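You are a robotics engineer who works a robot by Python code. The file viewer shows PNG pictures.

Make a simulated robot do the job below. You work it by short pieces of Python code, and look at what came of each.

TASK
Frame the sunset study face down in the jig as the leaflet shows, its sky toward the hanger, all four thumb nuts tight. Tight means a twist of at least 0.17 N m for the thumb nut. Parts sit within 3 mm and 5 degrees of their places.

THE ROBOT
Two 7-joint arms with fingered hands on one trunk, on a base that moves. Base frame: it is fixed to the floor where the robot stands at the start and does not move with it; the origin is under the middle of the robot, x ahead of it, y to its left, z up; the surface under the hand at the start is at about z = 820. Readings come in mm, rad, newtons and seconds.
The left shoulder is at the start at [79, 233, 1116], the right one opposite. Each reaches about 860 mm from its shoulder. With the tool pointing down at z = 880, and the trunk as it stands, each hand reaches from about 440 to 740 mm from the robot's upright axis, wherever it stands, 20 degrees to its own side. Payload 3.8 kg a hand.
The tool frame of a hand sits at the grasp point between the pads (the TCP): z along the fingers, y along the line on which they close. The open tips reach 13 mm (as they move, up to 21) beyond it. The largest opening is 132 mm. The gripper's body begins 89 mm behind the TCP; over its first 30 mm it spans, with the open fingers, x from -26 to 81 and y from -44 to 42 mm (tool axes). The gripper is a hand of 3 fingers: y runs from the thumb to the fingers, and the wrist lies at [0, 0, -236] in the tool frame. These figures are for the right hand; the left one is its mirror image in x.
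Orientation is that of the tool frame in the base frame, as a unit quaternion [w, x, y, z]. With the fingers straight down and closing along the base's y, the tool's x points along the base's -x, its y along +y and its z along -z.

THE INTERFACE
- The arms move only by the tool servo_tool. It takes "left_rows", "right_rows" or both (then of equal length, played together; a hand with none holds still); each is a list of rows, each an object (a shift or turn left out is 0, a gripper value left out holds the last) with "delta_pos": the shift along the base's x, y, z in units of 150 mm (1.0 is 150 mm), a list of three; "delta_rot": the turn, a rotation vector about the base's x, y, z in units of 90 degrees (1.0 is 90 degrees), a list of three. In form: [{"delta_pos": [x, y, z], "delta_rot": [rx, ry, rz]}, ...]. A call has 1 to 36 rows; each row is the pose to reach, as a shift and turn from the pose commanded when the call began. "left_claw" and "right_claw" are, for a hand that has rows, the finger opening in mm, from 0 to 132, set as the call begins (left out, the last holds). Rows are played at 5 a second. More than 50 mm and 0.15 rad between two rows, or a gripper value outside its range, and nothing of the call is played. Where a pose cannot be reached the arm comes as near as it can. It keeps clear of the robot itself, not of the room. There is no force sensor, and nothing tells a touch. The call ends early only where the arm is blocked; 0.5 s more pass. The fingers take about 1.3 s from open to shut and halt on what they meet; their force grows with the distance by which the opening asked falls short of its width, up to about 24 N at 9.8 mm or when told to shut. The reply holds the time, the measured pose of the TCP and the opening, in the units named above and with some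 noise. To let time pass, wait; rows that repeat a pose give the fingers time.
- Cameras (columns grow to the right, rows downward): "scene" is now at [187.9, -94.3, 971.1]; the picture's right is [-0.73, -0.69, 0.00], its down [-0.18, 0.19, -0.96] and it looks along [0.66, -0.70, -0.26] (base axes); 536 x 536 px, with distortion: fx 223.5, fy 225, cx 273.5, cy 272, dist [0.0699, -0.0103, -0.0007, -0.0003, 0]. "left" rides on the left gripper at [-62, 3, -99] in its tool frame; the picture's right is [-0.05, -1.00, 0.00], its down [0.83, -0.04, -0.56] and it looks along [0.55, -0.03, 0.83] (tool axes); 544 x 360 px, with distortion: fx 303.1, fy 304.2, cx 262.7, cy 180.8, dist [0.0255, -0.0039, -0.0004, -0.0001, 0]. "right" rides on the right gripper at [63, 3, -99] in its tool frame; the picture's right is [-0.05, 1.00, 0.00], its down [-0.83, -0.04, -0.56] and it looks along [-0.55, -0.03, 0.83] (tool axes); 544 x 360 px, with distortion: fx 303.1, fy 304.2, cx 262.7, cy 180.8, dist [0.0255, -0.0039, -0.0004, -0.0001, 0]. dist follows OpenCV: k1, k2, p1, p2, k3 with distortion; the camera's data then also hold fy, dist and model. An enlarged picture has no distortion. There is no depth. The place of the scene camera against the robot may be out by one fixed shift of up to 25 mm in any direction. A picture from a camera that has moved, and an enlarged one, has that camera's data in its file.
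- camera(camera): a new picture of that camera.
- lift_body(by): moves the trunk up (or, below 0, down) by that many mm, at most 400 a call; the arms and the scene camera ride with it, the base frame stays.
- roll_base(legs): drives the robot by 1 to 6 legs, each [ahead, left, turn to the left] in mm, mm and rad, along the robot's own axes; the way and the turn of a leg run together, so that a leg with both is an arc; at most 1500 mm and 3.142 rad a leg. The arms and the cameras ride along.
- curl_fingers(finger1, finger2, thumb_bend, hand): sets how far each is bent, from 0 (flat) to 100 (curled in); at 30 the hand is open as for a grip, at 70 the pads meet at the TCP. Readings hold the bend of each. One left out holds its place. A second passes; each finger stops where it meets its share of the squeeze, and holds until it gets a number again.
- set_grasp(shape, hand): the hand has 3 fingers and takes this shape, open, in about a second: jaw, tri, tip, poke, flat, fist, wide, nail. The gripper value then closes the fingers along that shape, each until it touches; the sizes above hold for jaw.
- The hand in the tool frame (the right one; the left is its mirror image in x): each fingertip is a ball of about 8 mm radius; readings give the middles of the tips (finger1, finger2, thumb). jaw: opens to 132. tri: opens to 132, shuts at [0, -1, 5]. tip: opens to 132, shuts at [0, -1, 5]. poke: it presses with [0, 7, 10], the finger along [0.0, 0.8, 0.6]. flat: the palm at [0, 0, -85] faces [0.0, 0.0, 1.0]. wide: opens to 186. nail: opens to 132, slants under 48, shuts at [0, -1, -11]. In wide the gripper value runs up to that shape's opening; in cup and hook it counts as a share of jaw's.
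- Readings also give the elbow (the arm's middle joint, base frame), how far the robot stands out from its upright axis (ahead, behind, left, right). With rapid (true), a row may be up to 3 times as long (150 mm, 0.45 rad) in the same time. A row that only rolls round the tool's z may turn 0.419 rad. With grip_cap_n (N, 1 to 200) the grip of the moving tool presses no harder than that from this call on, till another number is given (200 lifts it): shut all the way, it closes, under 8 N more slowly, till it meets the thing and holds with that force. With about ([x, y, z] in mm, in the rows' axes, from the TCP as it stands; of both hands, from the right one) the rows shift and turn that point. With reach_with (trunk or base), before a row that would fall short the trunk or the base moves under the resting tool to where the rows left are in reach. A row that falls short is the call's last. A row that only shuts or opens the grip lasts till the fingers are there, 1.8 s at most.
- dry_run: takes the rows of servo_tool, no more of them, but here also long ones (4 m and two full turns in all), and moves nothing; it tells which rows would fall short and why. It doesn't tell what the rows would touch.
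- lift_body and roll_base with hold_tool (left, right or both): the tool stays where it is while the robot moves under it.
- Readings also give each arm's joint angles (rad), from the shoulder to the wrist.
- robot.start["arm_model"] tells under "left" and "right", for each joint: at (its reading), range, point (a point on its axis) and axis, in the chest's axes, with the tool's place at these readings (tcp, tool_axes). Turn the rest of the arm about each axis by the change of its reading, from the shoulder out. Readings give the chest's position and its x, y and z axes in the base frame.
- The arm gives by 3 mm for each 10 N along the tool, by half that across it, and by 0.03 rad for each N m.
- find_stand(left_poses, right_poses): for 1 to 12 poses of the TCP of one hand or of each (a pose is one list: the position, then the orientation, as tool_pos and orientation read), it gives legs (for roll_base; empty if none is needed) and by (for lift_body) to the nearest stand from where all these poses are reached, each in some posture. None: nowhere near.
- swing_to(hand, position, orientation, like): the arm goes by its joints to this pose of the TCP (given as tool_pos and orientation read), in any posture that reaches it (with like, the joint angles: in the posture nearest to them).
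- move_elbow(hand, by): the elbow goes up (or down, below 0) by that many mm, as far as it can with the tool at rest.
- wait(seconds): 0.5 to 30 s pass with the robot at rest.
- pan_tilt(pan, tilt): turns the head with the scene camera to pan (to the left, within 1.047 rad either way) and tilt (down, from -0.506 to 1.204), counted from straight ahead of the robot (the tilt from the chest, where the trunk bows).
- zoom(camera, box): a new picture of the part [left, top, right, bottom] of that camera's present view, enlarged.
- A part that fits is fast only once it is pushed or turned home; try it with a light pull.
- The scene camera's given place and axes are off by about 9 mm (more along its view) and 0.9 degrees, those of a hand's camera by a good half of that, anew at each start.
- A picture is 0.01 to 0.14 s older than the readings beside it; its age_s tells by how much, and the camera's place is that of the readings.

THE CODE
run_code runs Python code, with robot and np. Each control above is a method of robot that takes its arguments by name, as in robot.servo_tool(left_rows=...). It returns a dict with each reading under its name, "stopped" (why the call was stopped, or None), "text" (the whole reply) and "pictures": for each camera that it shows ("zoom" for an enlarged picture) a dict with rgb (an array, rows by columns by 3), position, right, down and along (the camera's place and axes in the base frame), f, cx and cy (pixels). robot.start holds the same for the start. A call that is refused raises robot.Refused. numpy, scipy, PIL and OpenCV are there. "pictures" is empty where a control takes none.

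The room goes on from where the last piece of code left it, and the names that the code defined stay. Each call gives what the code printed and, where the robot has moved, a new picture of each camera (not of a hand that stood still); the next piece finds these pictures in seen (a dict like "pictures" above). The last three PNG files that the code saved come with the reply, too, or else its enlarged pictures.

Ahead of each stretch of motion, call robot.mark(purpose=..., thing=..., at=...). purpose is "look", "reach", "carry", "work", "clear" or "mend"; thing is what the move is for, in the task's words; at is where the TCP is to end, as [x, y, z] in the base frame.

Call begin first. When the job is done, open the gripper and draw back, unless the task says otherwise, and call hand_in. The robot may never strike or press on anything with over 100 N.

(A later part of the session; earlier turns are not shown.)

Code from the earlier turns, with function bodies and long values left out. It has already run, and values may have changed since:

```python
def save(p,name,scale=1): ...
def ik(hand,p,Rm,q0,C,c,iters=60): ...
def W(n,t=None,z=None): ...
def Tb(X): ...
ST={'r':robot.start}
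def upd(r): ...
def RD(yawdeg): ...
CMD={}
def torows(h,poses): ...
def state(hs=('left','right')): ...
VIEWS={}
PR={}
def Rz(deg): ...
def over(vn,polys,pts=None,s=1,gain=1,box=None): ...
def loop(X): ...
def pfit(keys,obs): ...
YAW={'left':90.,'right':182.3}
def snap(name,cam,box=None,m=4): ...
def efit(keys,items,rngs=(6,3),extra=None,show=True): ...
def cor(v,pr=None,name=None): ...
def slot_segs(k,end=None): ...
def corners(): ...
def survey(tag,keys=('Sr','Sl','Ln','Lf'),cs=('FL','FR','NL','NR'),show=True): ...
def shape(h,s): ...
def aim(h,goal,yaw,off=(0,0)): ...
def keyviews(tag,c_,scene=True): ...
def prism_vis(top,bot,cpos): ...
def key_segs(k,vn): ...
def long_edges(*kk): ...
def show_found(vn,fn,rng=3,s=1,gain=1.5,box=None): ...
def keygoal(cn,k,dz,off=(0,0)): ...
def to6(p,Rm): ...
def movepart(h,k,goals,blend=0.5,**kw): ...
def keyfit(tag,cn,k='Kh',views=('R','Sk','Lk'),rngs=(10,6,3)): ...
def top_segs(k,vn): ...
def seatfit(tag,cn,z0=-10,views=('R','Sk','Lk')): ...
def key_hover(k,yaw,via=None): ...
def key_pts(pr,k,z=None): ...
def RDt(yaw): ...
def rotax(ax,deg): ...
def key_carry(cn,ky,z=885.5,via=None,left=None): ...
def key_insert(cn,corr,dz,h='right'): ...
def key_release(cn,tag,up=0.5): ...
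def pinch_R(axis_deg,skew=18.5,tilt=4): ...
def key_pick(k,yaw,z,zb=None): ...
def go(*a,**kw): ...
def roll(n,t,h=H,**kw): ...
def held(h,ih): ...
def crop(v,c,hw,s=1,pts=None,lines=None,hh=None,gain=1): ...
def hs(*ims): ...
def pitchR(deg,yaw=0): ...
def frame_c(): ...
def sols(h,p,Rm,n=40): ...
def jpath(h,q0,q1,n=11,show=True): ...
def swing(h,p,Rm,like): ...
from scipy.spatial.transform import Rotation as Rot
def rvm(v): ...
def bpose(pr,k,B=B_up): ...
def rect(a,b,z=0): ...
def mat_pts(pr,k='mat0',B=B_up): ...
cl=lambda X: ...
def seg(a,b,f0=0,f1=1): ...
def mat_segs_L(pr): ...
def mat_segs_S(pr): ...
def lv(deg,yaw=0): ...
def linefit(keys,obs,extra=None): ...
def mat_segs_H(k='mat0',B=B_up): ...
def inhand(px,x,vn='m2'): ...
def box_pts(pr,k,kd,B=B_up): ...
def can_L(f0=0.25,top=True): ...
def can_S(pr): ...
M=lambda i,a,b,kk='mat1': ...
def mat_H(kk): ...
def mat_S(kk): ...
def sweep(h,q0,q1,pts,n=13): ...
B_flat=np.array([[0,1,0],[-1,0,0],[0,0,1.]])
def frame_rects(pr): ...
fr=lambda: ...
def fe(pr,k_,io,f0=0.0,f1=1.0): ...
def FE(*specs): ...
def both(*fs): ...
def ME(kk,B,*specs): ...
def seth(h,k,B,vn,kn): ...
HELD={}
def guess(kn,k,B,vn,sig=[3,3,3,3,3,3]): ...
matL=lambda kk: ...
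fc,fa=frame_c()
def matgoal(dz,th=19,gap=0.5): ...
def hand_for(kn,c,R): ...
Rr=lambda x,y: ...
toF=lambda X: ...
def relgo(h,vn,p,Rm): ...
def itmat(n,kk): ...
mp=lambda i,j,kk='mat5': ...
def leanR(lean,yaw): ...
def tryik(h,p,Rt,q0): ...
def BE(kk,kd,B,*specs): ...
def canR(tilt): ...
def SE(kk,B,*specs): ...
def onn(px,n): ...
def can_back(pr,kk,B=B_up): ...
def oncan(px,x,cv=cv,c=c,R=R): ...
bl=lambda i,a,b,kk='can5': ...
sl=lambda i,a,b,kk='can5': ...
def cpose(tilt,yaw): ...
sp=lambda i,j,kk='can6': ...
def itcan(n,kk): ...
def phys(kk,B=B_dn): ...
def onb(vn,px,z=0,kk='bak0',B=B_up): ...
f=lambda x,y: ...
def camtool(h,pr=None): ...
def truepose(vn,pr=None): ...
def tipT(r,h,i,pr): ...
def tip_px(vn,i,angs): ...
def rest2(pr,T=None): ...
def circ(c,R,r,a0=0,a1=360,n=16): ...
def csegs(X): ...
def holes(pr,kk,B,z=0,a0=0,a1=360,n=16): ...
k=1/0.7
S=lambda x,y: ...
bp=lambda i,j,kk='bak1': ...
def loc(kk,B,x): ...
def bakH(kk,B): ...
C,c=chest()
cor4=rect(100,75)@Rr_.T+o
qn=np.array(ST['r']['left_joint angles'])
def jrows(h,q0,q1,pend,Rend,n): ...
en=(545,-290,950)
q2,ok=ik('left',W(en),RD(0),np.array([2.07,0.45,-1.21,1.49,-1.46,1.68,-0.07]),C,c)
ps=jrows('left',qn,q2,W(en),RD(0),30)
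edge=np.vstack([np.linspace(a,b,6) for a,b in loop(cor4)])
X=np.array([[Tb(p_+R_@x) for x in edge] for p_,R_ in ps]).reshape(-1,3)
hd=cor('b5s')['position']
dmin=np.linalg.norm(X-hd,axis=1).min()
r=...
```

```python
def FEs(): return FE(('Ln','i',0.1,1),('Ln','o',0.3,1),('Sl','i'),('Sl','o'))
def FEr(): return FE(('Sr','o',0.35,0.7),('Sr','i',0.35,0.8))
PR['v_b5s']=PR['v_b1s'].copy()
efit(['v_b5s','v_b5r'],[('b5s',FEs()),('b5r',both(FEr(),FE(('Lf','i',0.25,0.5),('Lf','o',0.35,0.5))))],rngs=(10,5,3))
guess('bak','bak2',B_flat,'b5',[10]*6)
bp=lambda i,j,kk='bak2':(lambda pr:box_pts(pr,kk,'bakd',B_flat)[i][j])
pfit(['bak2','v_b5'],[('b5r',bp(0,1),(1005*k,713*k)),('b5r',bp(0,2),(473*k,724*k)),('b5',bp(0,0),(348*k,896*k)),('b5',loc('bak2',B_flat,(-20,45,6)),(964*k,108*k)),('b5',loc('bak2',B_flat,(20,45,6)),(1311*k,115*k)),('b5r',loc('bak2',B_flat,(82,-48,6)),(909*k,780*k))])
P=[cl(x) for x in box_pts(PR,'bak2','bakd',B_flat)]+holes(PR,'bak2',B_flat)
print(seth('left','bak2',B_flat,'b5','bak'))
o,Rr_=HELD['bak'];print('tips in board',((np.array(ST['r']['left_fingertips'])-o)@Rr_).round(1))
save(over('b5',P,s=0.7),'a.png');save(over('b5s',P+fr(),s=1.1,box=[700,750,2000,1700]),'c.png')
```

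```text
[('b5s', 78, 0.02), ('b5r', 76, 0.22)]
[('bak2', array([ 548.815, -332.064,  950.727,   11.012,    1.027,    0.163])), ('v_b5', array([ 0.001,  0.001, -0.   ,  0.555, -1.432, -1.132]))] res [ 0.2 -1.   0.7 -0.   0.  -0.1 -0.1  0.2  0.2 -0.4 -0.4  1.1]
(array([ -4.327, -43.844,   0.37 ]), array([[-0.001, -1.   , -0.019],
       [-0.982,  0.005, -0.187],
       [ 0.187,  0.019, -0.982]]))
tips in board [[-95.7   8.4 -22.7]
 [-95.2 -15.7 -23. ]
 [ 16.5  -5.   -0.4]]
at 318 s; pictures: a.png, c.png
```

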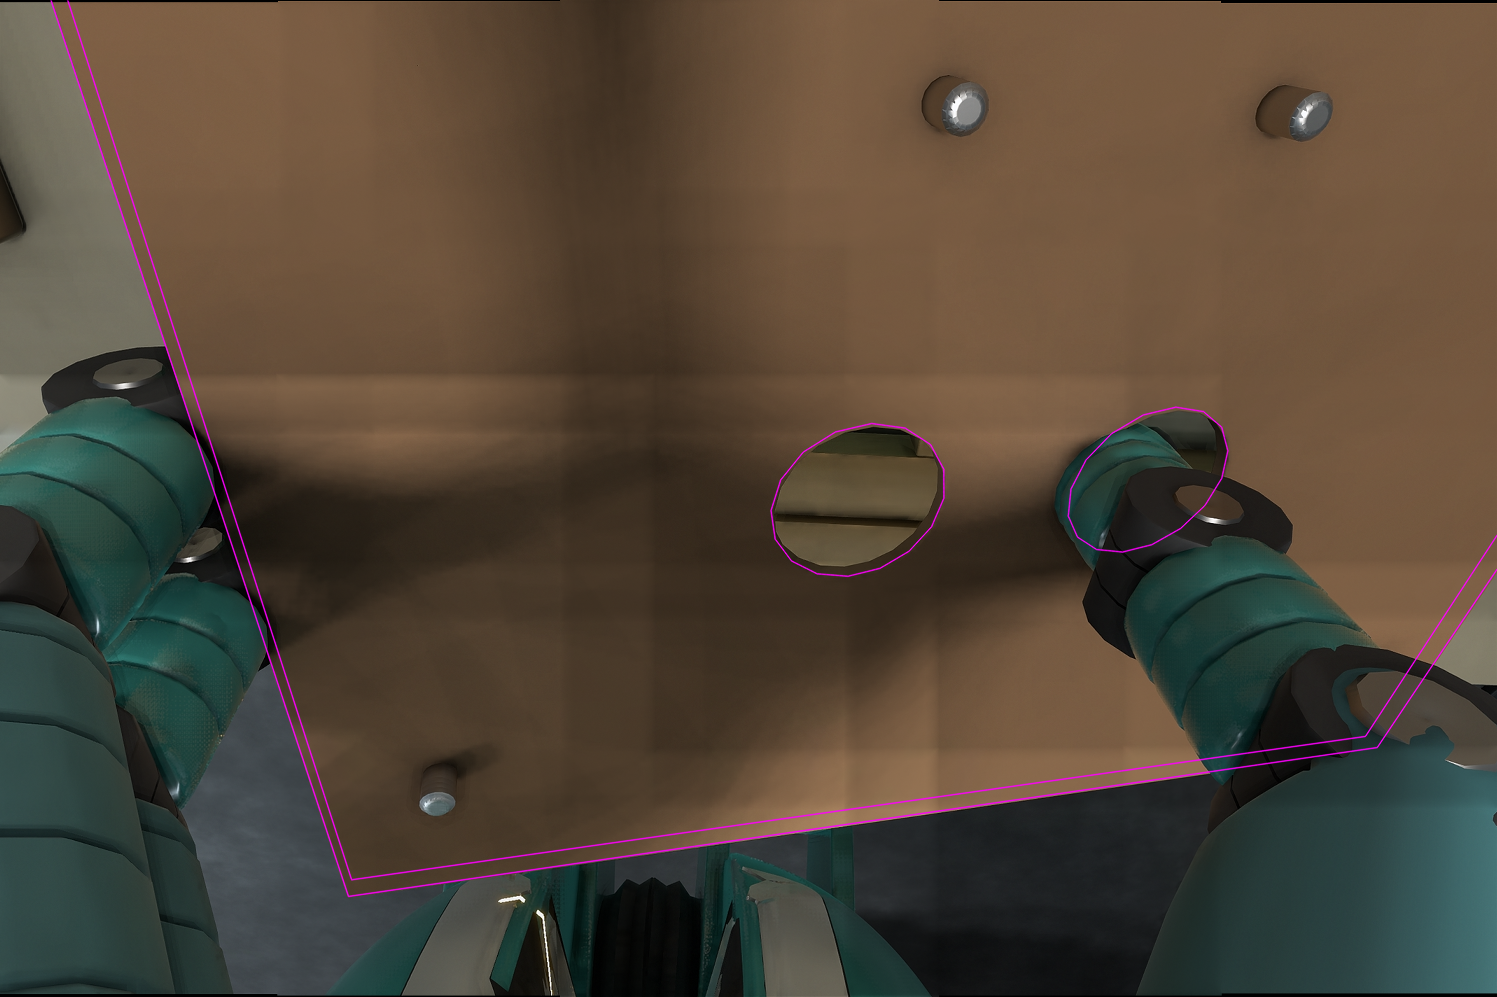

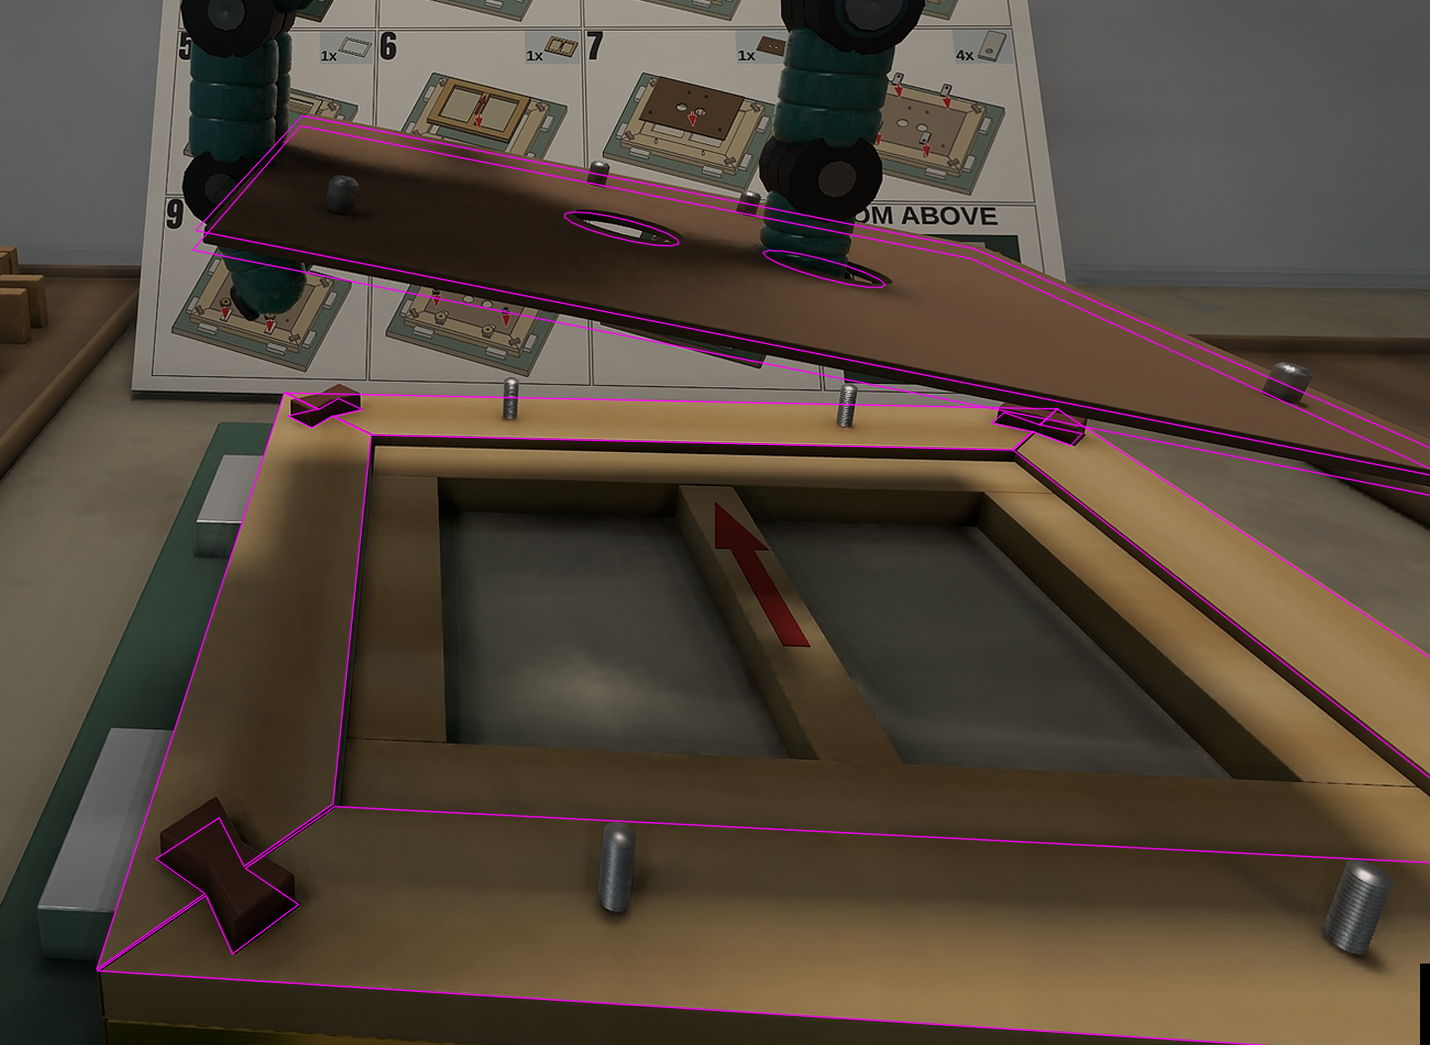

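```python
S=lambda x,y:(700+x/1.1,750+y/1.1)
pfit(['bak2','v_b5'],[('b5r',bp(0,1),(1005*k,713*k)),('b5r',bp(0,2),(473*k,724*k)),('b5',bp(0,0),(348*k,896*k)),('b5',loc('bak2',B_flat,(-20,45,6)),(964*k,108*k)),('b5',loc('bak2',B_flat,(20,45,6)),(1311*k,115*k)),('b5r',loc('bak2',B_flat,(82,-48,6)),(909*k,780*k)),('b5s',bp(0,0),S(205,232)),('b5s',bp(0,3),S(304,116))])
itb=[('b5',bakH('bak2',B_flat)),('b5r',both(FEr(),FE(('Lf','i',0.25,0.5),('Lf','o',0.35,0.5)),BE('bak2','bakd',B_flat,(0,1,2,0,1),(0,0,1,0.6,1),(0,2,3,0,0.4)))),('b5s',both(FEs(),BE('bak2','bakd',B_flat,(1,0,1,0.1,0.8),(0,2,3,0.05,0.2),(0,2,3,0.6,0.95),(0,1,2,0.2,0.8))))]
efit(['bak2','v_b5','v_b5r','v_b5s'],itb,rngs=(6,3))
print(seth('left','bak2',B_flat,'b5','bak'),PR['v_b5'])
o,Rr_=HELD['bak'];print('tips in board',((np.array(ST['r']['left_fingertips'])-o)@Rr_).round(1))
def bakgoal(dz,th=10.5,gap=0.5):
    R=Rz(fa)@rotax([1,0,0],th)@B_flat
    low=np.array([0,-100.6+gap+3*np.sin(np.radians(th)),0])@Rz(fa).T+[fc[0],fc[1],860.4+dz]
    return low-R@np.array([100,0,-3]),R
p,Rw=relgo('left','b5',*hand_for('bak',*bakgoal(5.5,10.5,2.0)));print(p)
P=[cl(x) for x in box_pts(PR,'bak2','bakd',B_flat)]+holes(PR,'bak2',B_flat)
save(over('b5s',P,s=1.1,box=[700,750,2000,1300]),'c.png')
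```

```text
[('bak2', array([ 548.748, -333.092,  950.999,   10.719,    1.169,    0.302])), ('v_b5', array([ 0.001,  0.003, -0.001,  1.326, -1.184, -1.111]))] res [ 1.7 -2.  -1.8 -0.9  0.6 -0.1 -1.   0.2  0.8 -0.3  0.1  0.4 -2.4 -1.   0.2  0.7]
[('b5', 211, 0.47), ('b5r', 151, 0.22), ('b5s', 160, 0.2)]
bak2 [ 548.854 -333.095  951.839   11.01     0.972    0.018] +- [0.181 0.179 0.225 0.051 0.057 0.069]
(array([ -4.087, -44.073,  -0.133]), array([[ 0.001, -1.   , -0.016],
       [-0.982,  0.002, -0.187],
       [ 0.187,  0.016, -0.982]])) [-0.001  0.    -0.001  1.403 -1.449 -1.795]
tips in board [[-95.9   8.4 -23.2]
 [-95.3 -15.7 -23.4]
 [ 16.4  -4.8  -1. ]]
[ 549.21  -311.293  884.774]
at 318 s; pictures: c.png
```

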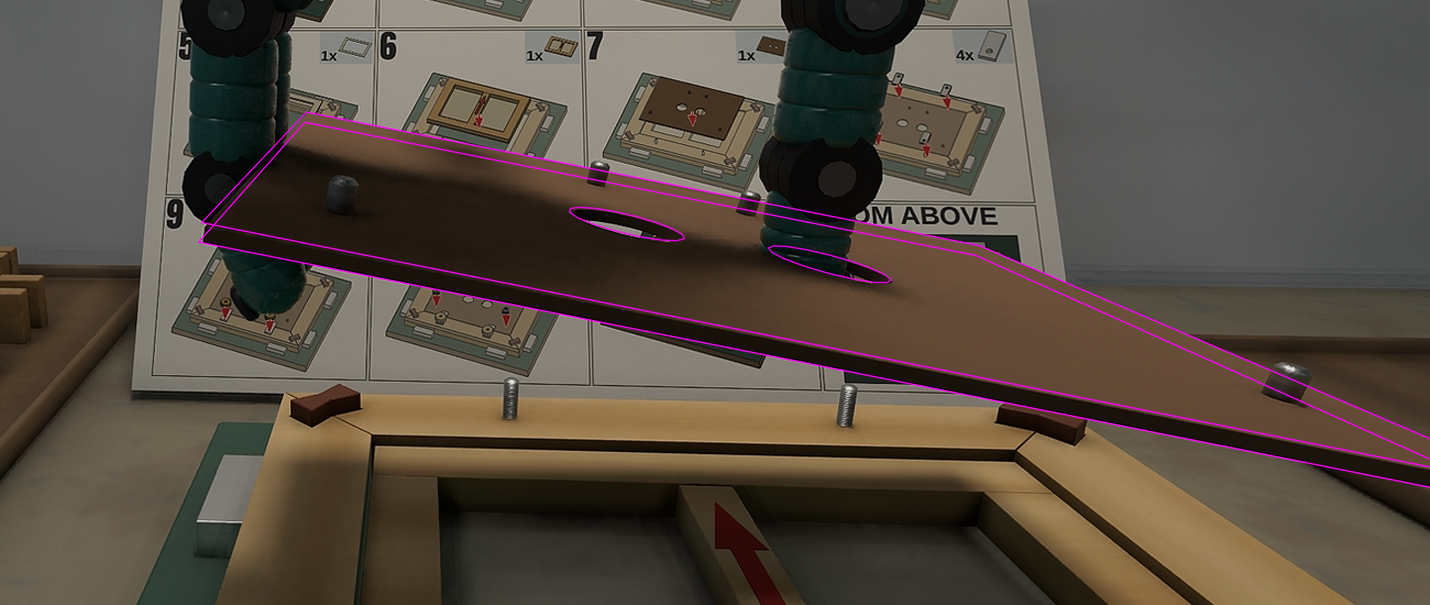

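```python
robot.mark(purpose='carry',thing='backing board',at=[float(x) for x in W(p)])
go(left=[(p+[0,0,22],Rw,16),(p,Rw,7)])
snap('b6','left');snap('b6s','scene');snap('b6r','right')
for s_ in 'sr': PR['v_b6'+s_]=PR['v_b5'+s_].copy()
PR['v_b6']=PR['v_b5'].copy()
guess('bak','bak3',B_flat,'b6',[10]*6)
P=[cl(x) for x in box_pts(PR,'bak3','bakd',B_flat)]+holes(PR,'bak3',B_flat)
save(over('b6',P+fr(),s=0.7),'a.png');save(over('b6r',P+fr(),s=1.1,box=[500,520,1600,1420]),'b.png');save(over('b6s',P+fr(),s=1.1,box=[700,900,2000,1700]),'c.png')
```

```text
left pos [ 548.744 -312.314  884.5  ] yaw -0.10 z-axis [   1.7   -1.1 -100. ] err [-0.466 -1.021 -0.274] [-0.115  0.019  0.354] grip 94.6 wide 
   tips [[-12.2, 54.5, 4.9], [11.9, 53.9, 4.8], [0.7, -60.0, 3.8]] q [2.545, 0.419, -2.183, 1.658, -0.824, 0.812, -0.34] elbow [ 447.  -96. 1308.]
t 320.4 base [ 104.818 -266.002] head -0.003 chest z 1121.7 stopped None
at 320 s; pictures: scene, left, a.png, b.png, c.png
```

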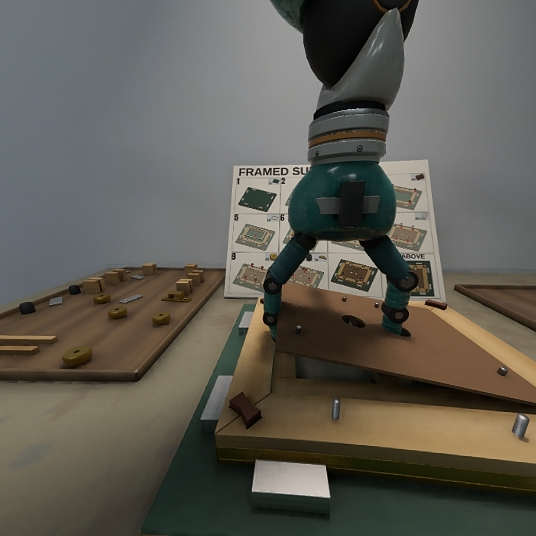

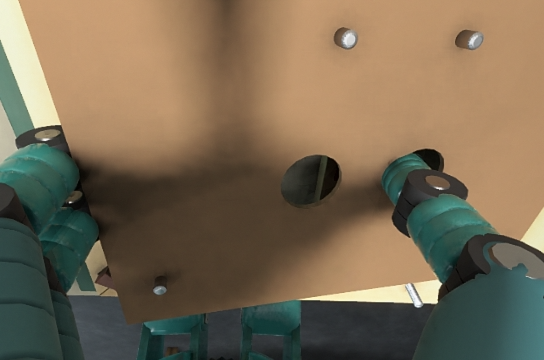

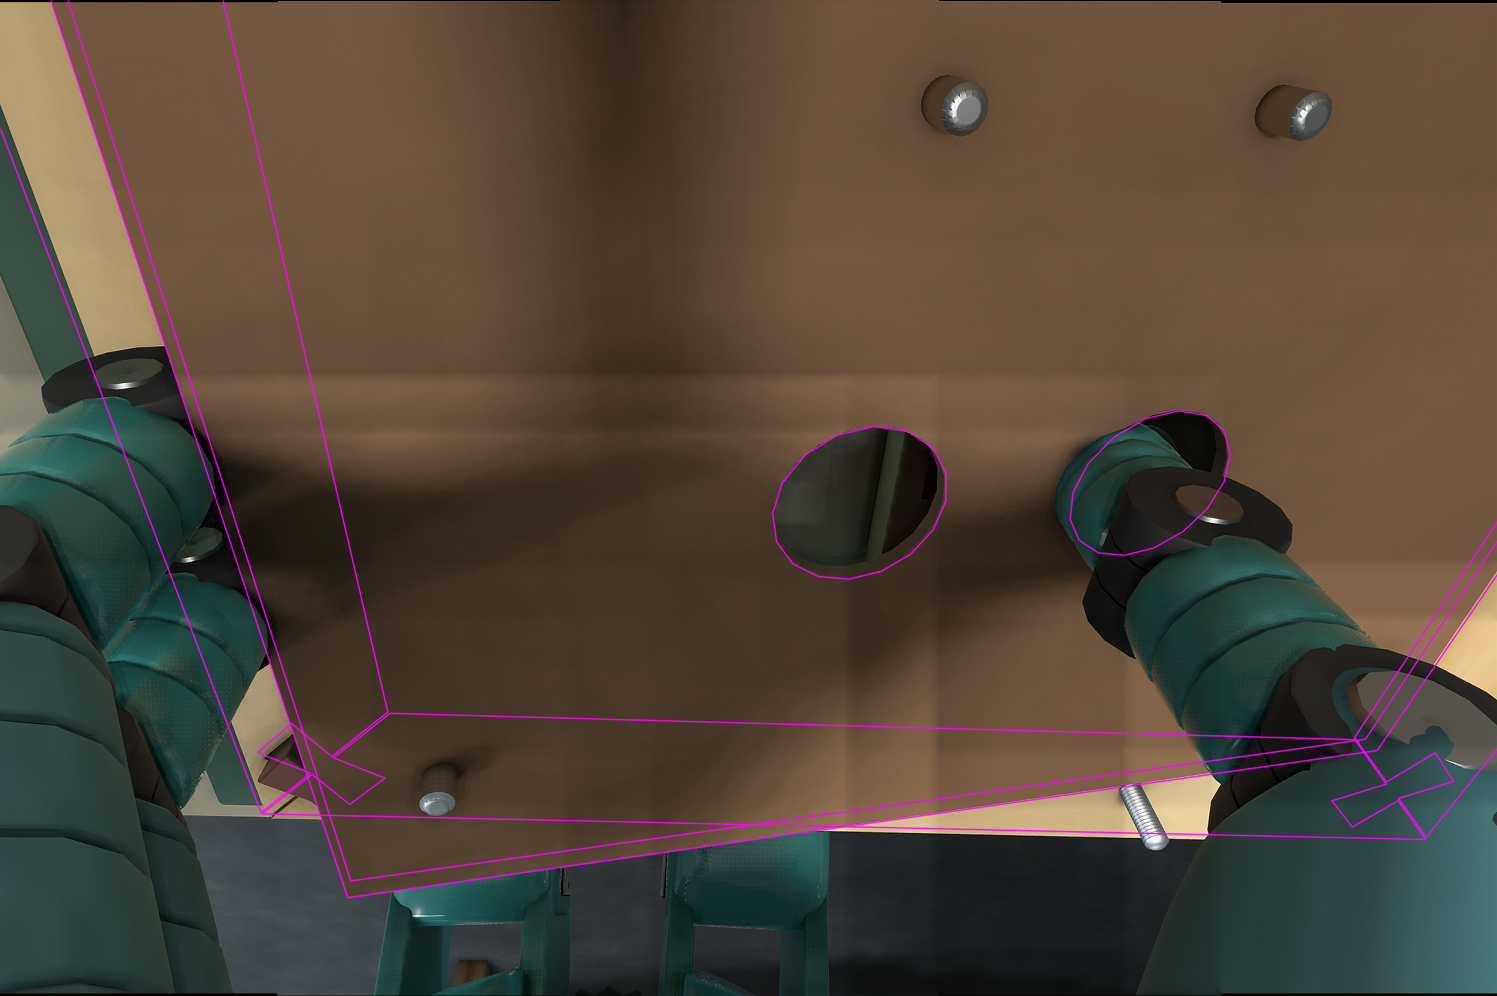

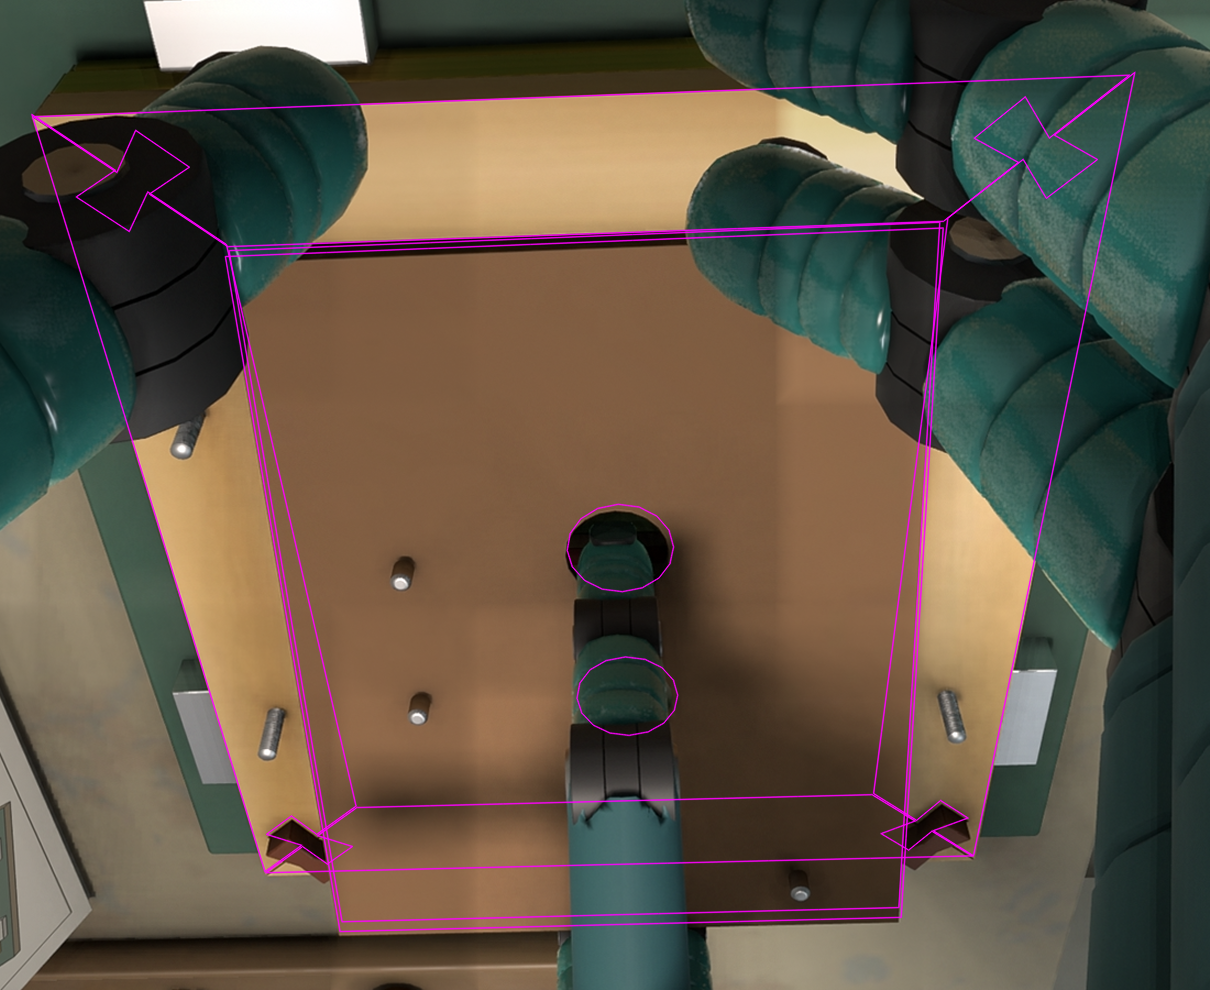

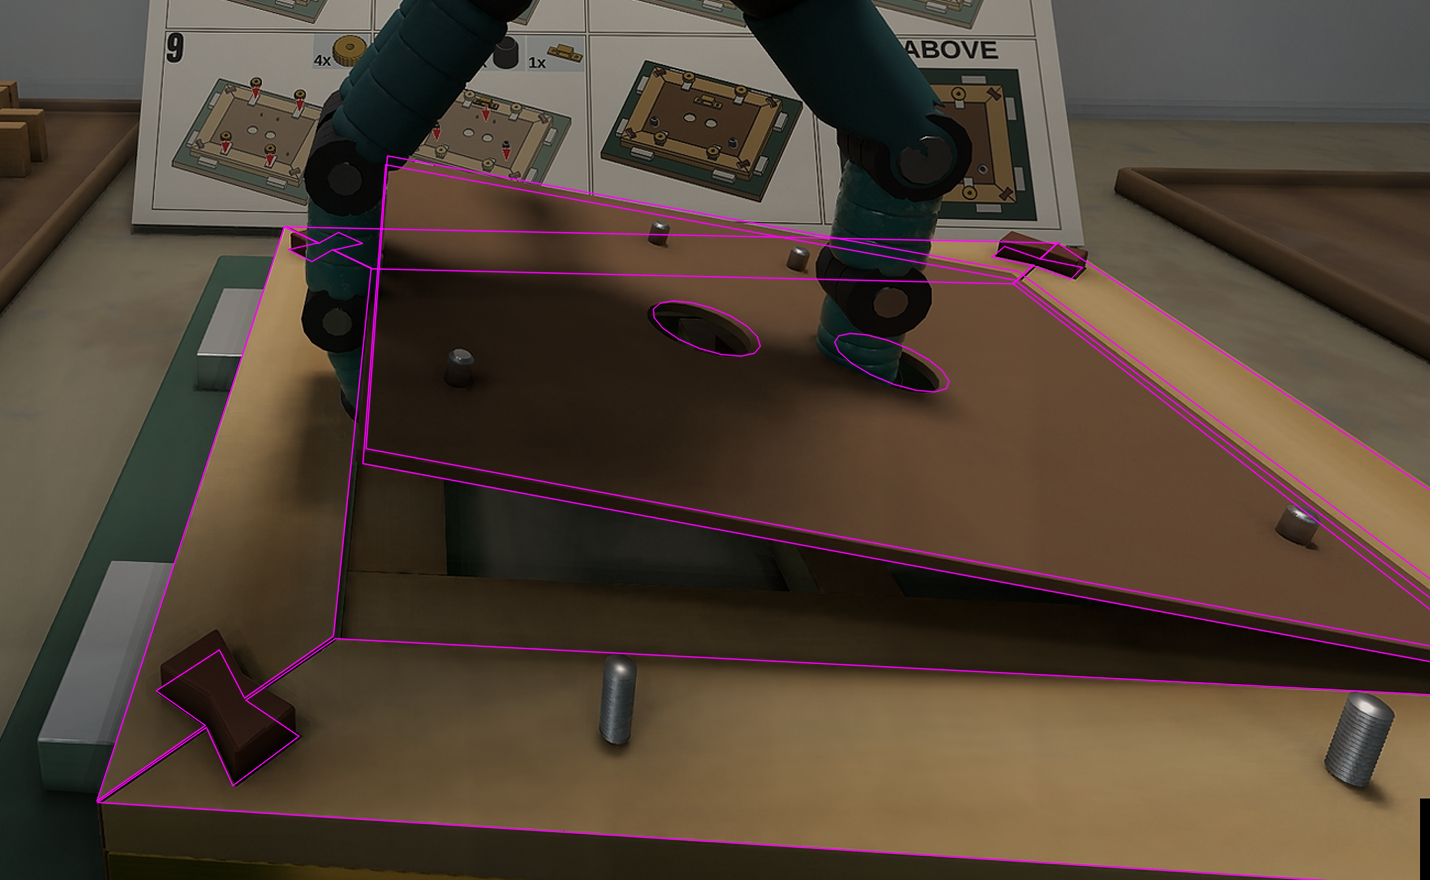

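```python
import inspect
def bakpolys(k):
    P=box_pts(PR,k,'bakd',B_flat)
    return [np.vstack([P[0],P[0][:1]]),np.vstack([P[1],P[1][:1]])]+holes(PR,k,B_flat)+holes(PR,k,B_flat,-3)
for vn in ['b6','b6s','b6r']:
    print(vn,VIEWS[vn]['rgb'].shape)
    save(over(vn,bakpolys('bak3')+fr(),s=0.7),f'o_{vn}.png')
for vn,fn in itb:
    print(vn,len(fn(PR)))
    for cell in fn.__closure__: 
        for g in cell.cell_contents:
            print('   ',g, [c_.cell_contents for c_ in (g.__closure__ or [])])
```

```text
b6 (1423, 2139, 3)
b6s (1989, 2001, 3)
b6r (1424, 2139, 3)
b5 13
    <function BE.<locals>.f at 0x7fcc0bc53b00> [array([[ 0.,  1.,  0.],
       [-1.,  0.,  0.],
       [ 0.,  0.,  1.]]), 'bakd', 'bak2', ((0, 0, 3, 0.02, 0.25), (0, 0, 3, 0.6, 0.85), (0, 0, 1, 0.02, 0.6))]
    <function bakH.<locals>.<lambda> at 0x7fcc0bd4bc40> [array([[ 0.,  1.,  0.],
       [-1.,  0.,  0.],
       [ 0.,  0.,  1.]]), 'bak2']
b5r 7
    <function FE.<locals>.<lambda> at 0x7fcc0bd4a480> [(('Sr', 'o', 0.35, 0.7), ('Sr', 'i', 0.35, 0.8))]
    <function FE.<locals>.<lambda> at 0x7fcc0bd4aa20> [(('Lf', 'i', 0.25, 0.5), ('Lf', 'o', 0.35, 0.5))]
    <function BE.<locals>.f at 0x7fcc0bd4a3e0> [array([[ 0.,  1.,  0.],
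       [-1.,  0.,  0.],
       [ 0.,  0.,  1.]]), 'bakd', 'bak2', ((0, 1, 2, 0, 1), (0, 0, 1, 0.6, 1), (0, 2, 3, 0, 0.4))]
b5s 8
    <function FE.<locals>.<lambda> at 0x7fcc0bd4a160> [(('Ln', 'i', 0.1, 1), ('Ln', 'o', 0.3, 1), ('Sl', 'i'), ('Sl', 'o'))]
    <function BE.<locals>.f at 0x7fcc0bd4ad40> [array([[ 0.,  1.,  0.],
       [-1.,  0.,  0.],
       [ 0.,  0.,  1.]]), 'bakd', 'bak2', ((1, 0, 1, 0.1, 0.8), (0, 2, 3, 0.05, 0.2), (0, 2, 3, 0.6, 0.95), (0, 1, 2, 0.2, 0.8))]
at 320 s; pictures: o_b6.png, o_b6s.png, o_b6r.png
```

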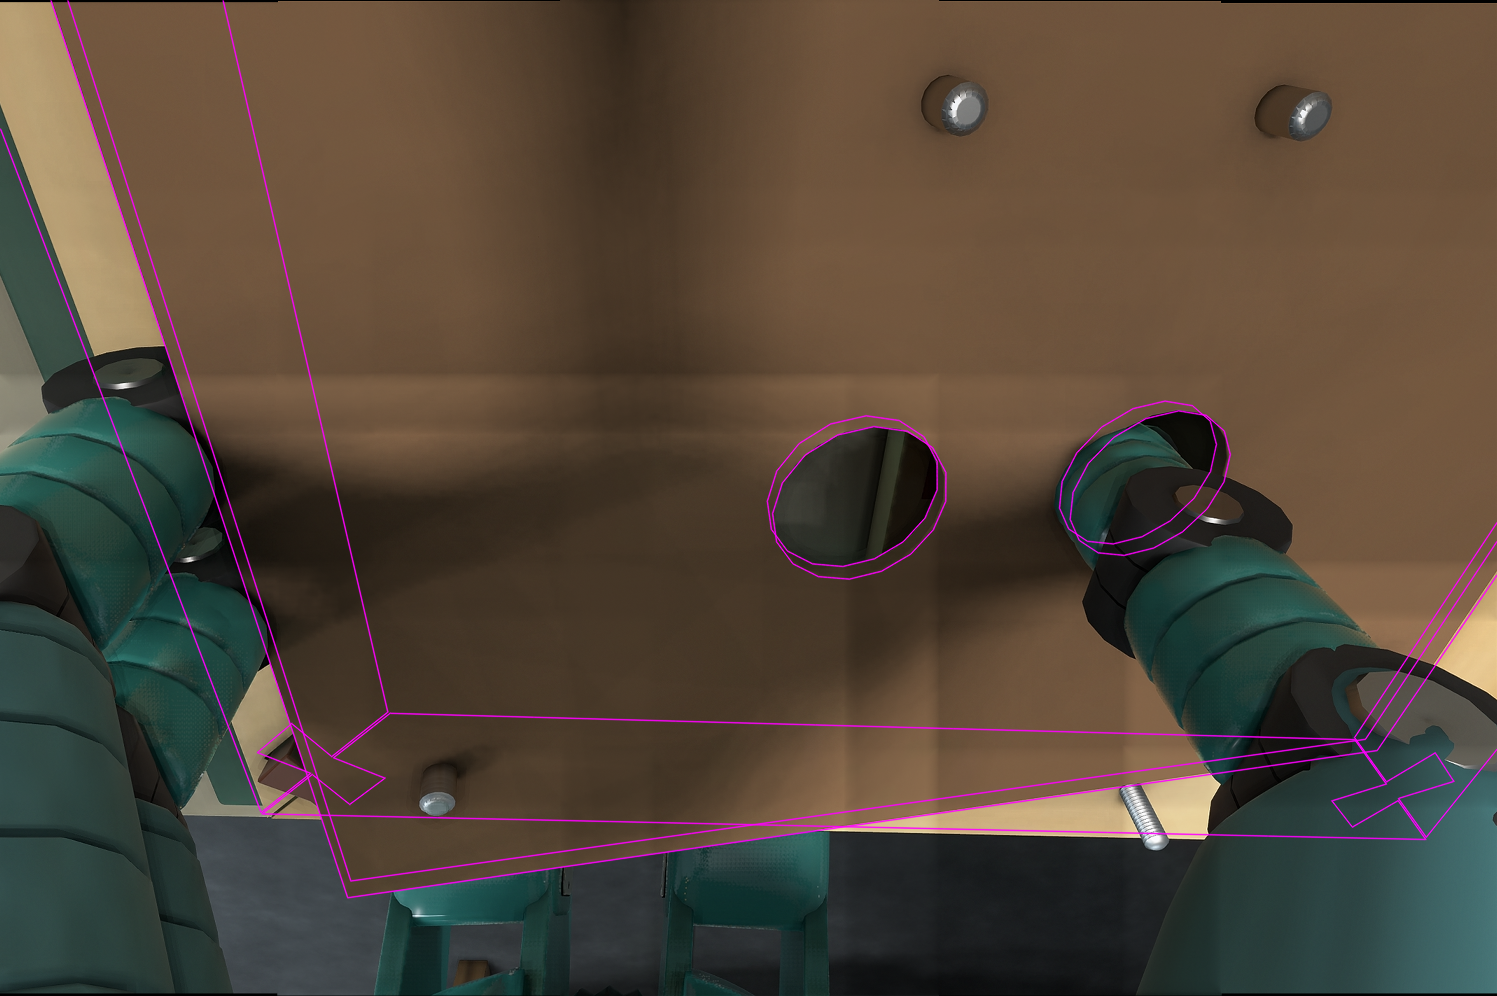

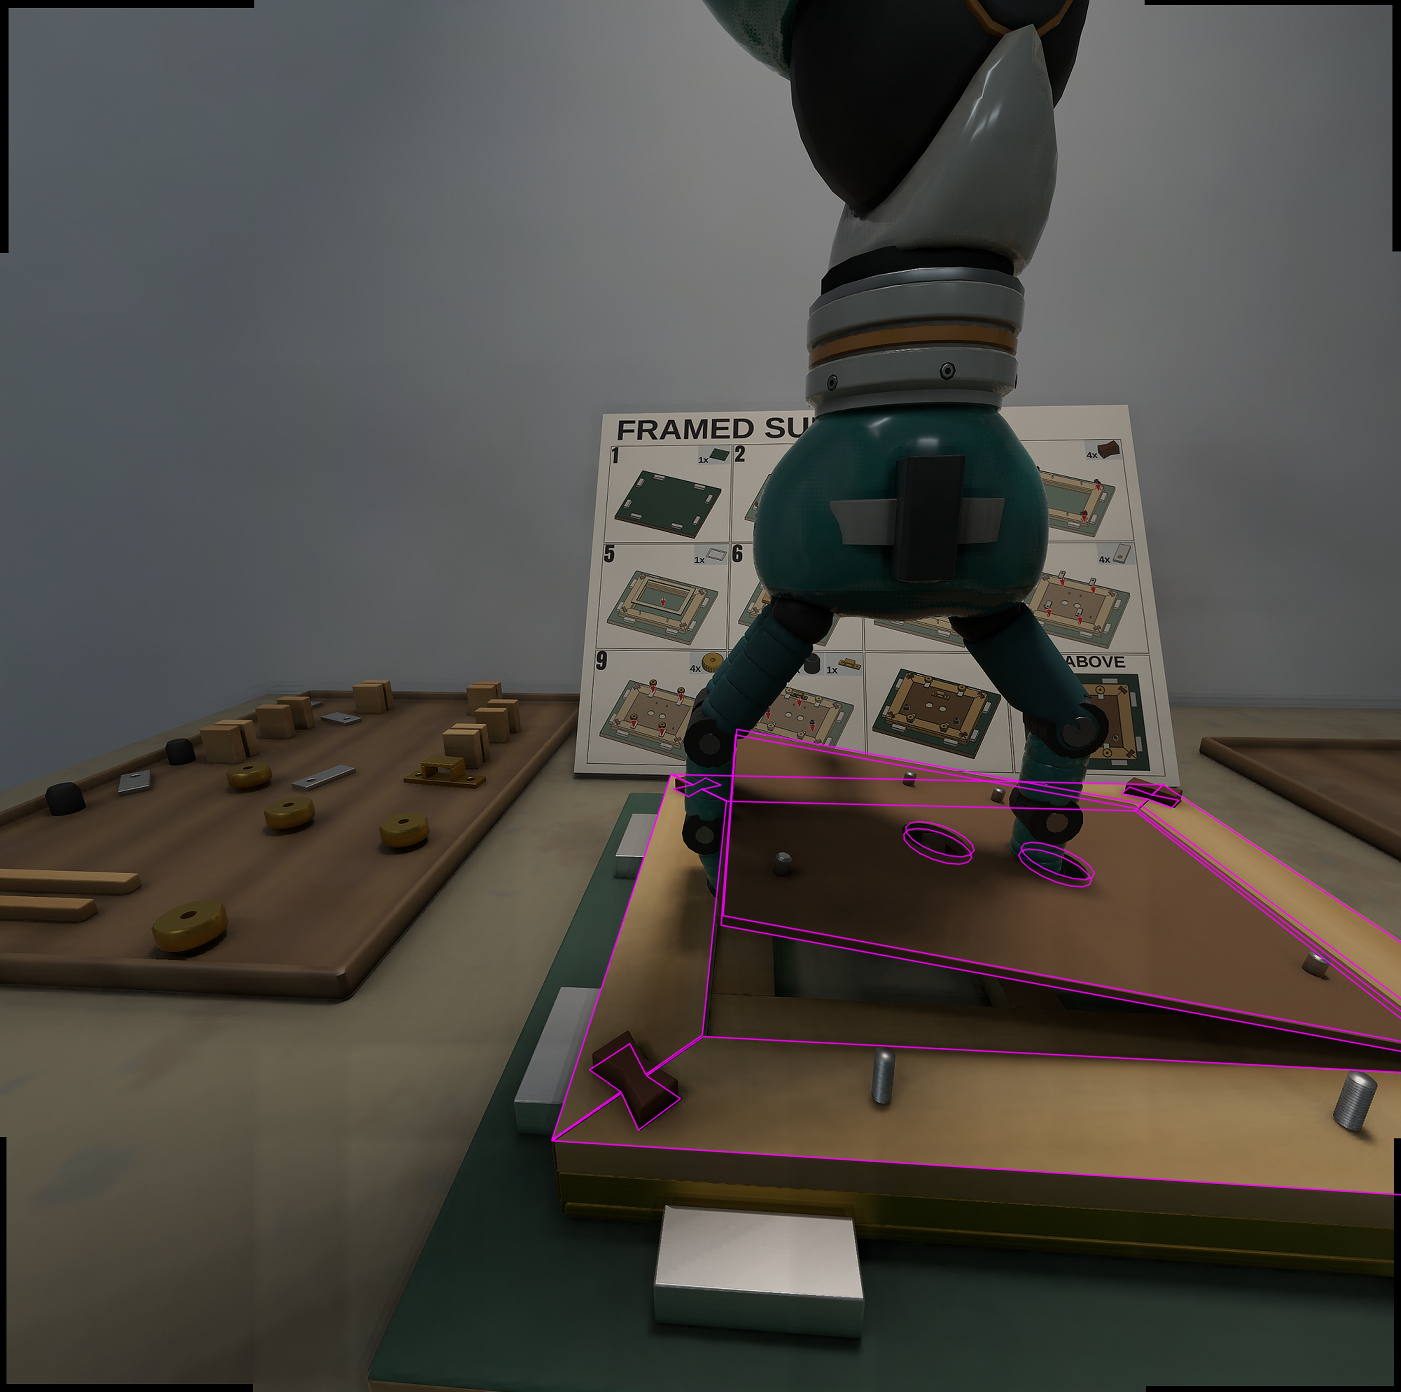

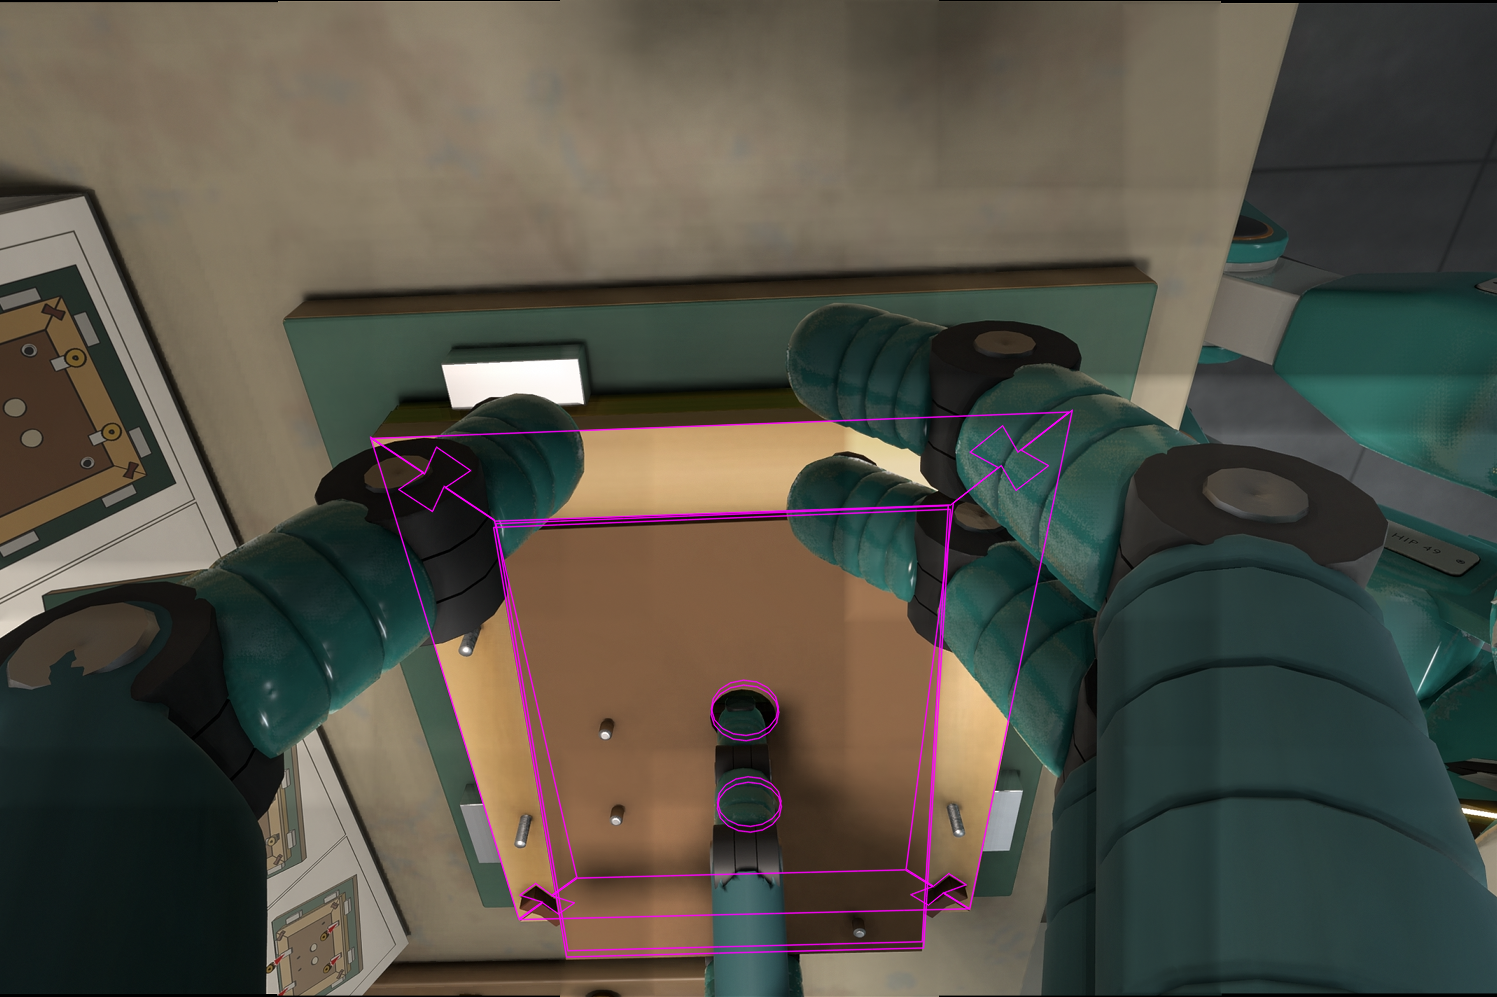

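```python
PRb=dict(PR)
PR['bak3']=PR['bak3']+np.array([0,1.7,0,0,0,0])
PR['v_b6']=PR['v_b6']+np.array([0,0,0,0,1.7,0])
it6=[('b6',both(bakH('bak3',B_flat),FE(('Ln','o',0.55,0.8)))),
('b6r',both(FEr(),FE(('Lf','i',0.25,0.5),('Lf','o',0.35,0.5)),BE('bak3','bakd',B_flat,(0,1,2,0.15,0.85),(0,0,1,0.3,0.7),(0,2,3,0.3,0.7)))),
('b6s',both(FEs(),BE('bak3','bakd',B_flat,(1,0,1,0.1,0.8),(0,2,3,0.05,0.2),(0,2,3,0.6,0.95),(0,1,2,0.2,0.8))))]
efit(['bak3','v_b6','v_b6r','v_b6s'],it6,rngs=(7,4,3))
print(PR['v_b6'],PR['v_b6r'],PR['v_b6s'])
P=box_pts(PR,'bak3','bakd',B_flat);print(toF(P[1]))
a=over('b6r',bakpolys('bak3')+fr(),s=2,box=(650,620,1450,900))
b=over('b6s',bakpolys('bak3')+fr(),s=1.4,box=(900,1000,2000,1600),gain=1.4)
save(a,'a.png');save(b,'b.png');save(over('b6',bakpolys('bak3')+fr(),s=0.7),'c.png')
```

```text
[('b6', 16, 0.5), ('b6r', 134, 0.01), ('b6s', 162, 0.24)]
bak3 [ 553.103 -355.014  885.674   10.262    0.22     0.123] +- [0.182 0.152 0.209 0.077 0.077 0.099]
[ 0.     0.     0.     1.038 -0.434 -1.743] [-0.001  0.001 -0.     0.583  1.139 -0.198] [ 0.    -0.     0.     0.555 -0.186  0.057]
[[-75.386  97.431 900.81 ]
 [-73.86  -99.364 865.179]
 [ 76.134 -98.102 864.634]
 [ 74.608  98.693 900.264]]
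at 320 s; pictures: a.png, b.png, c.png
```

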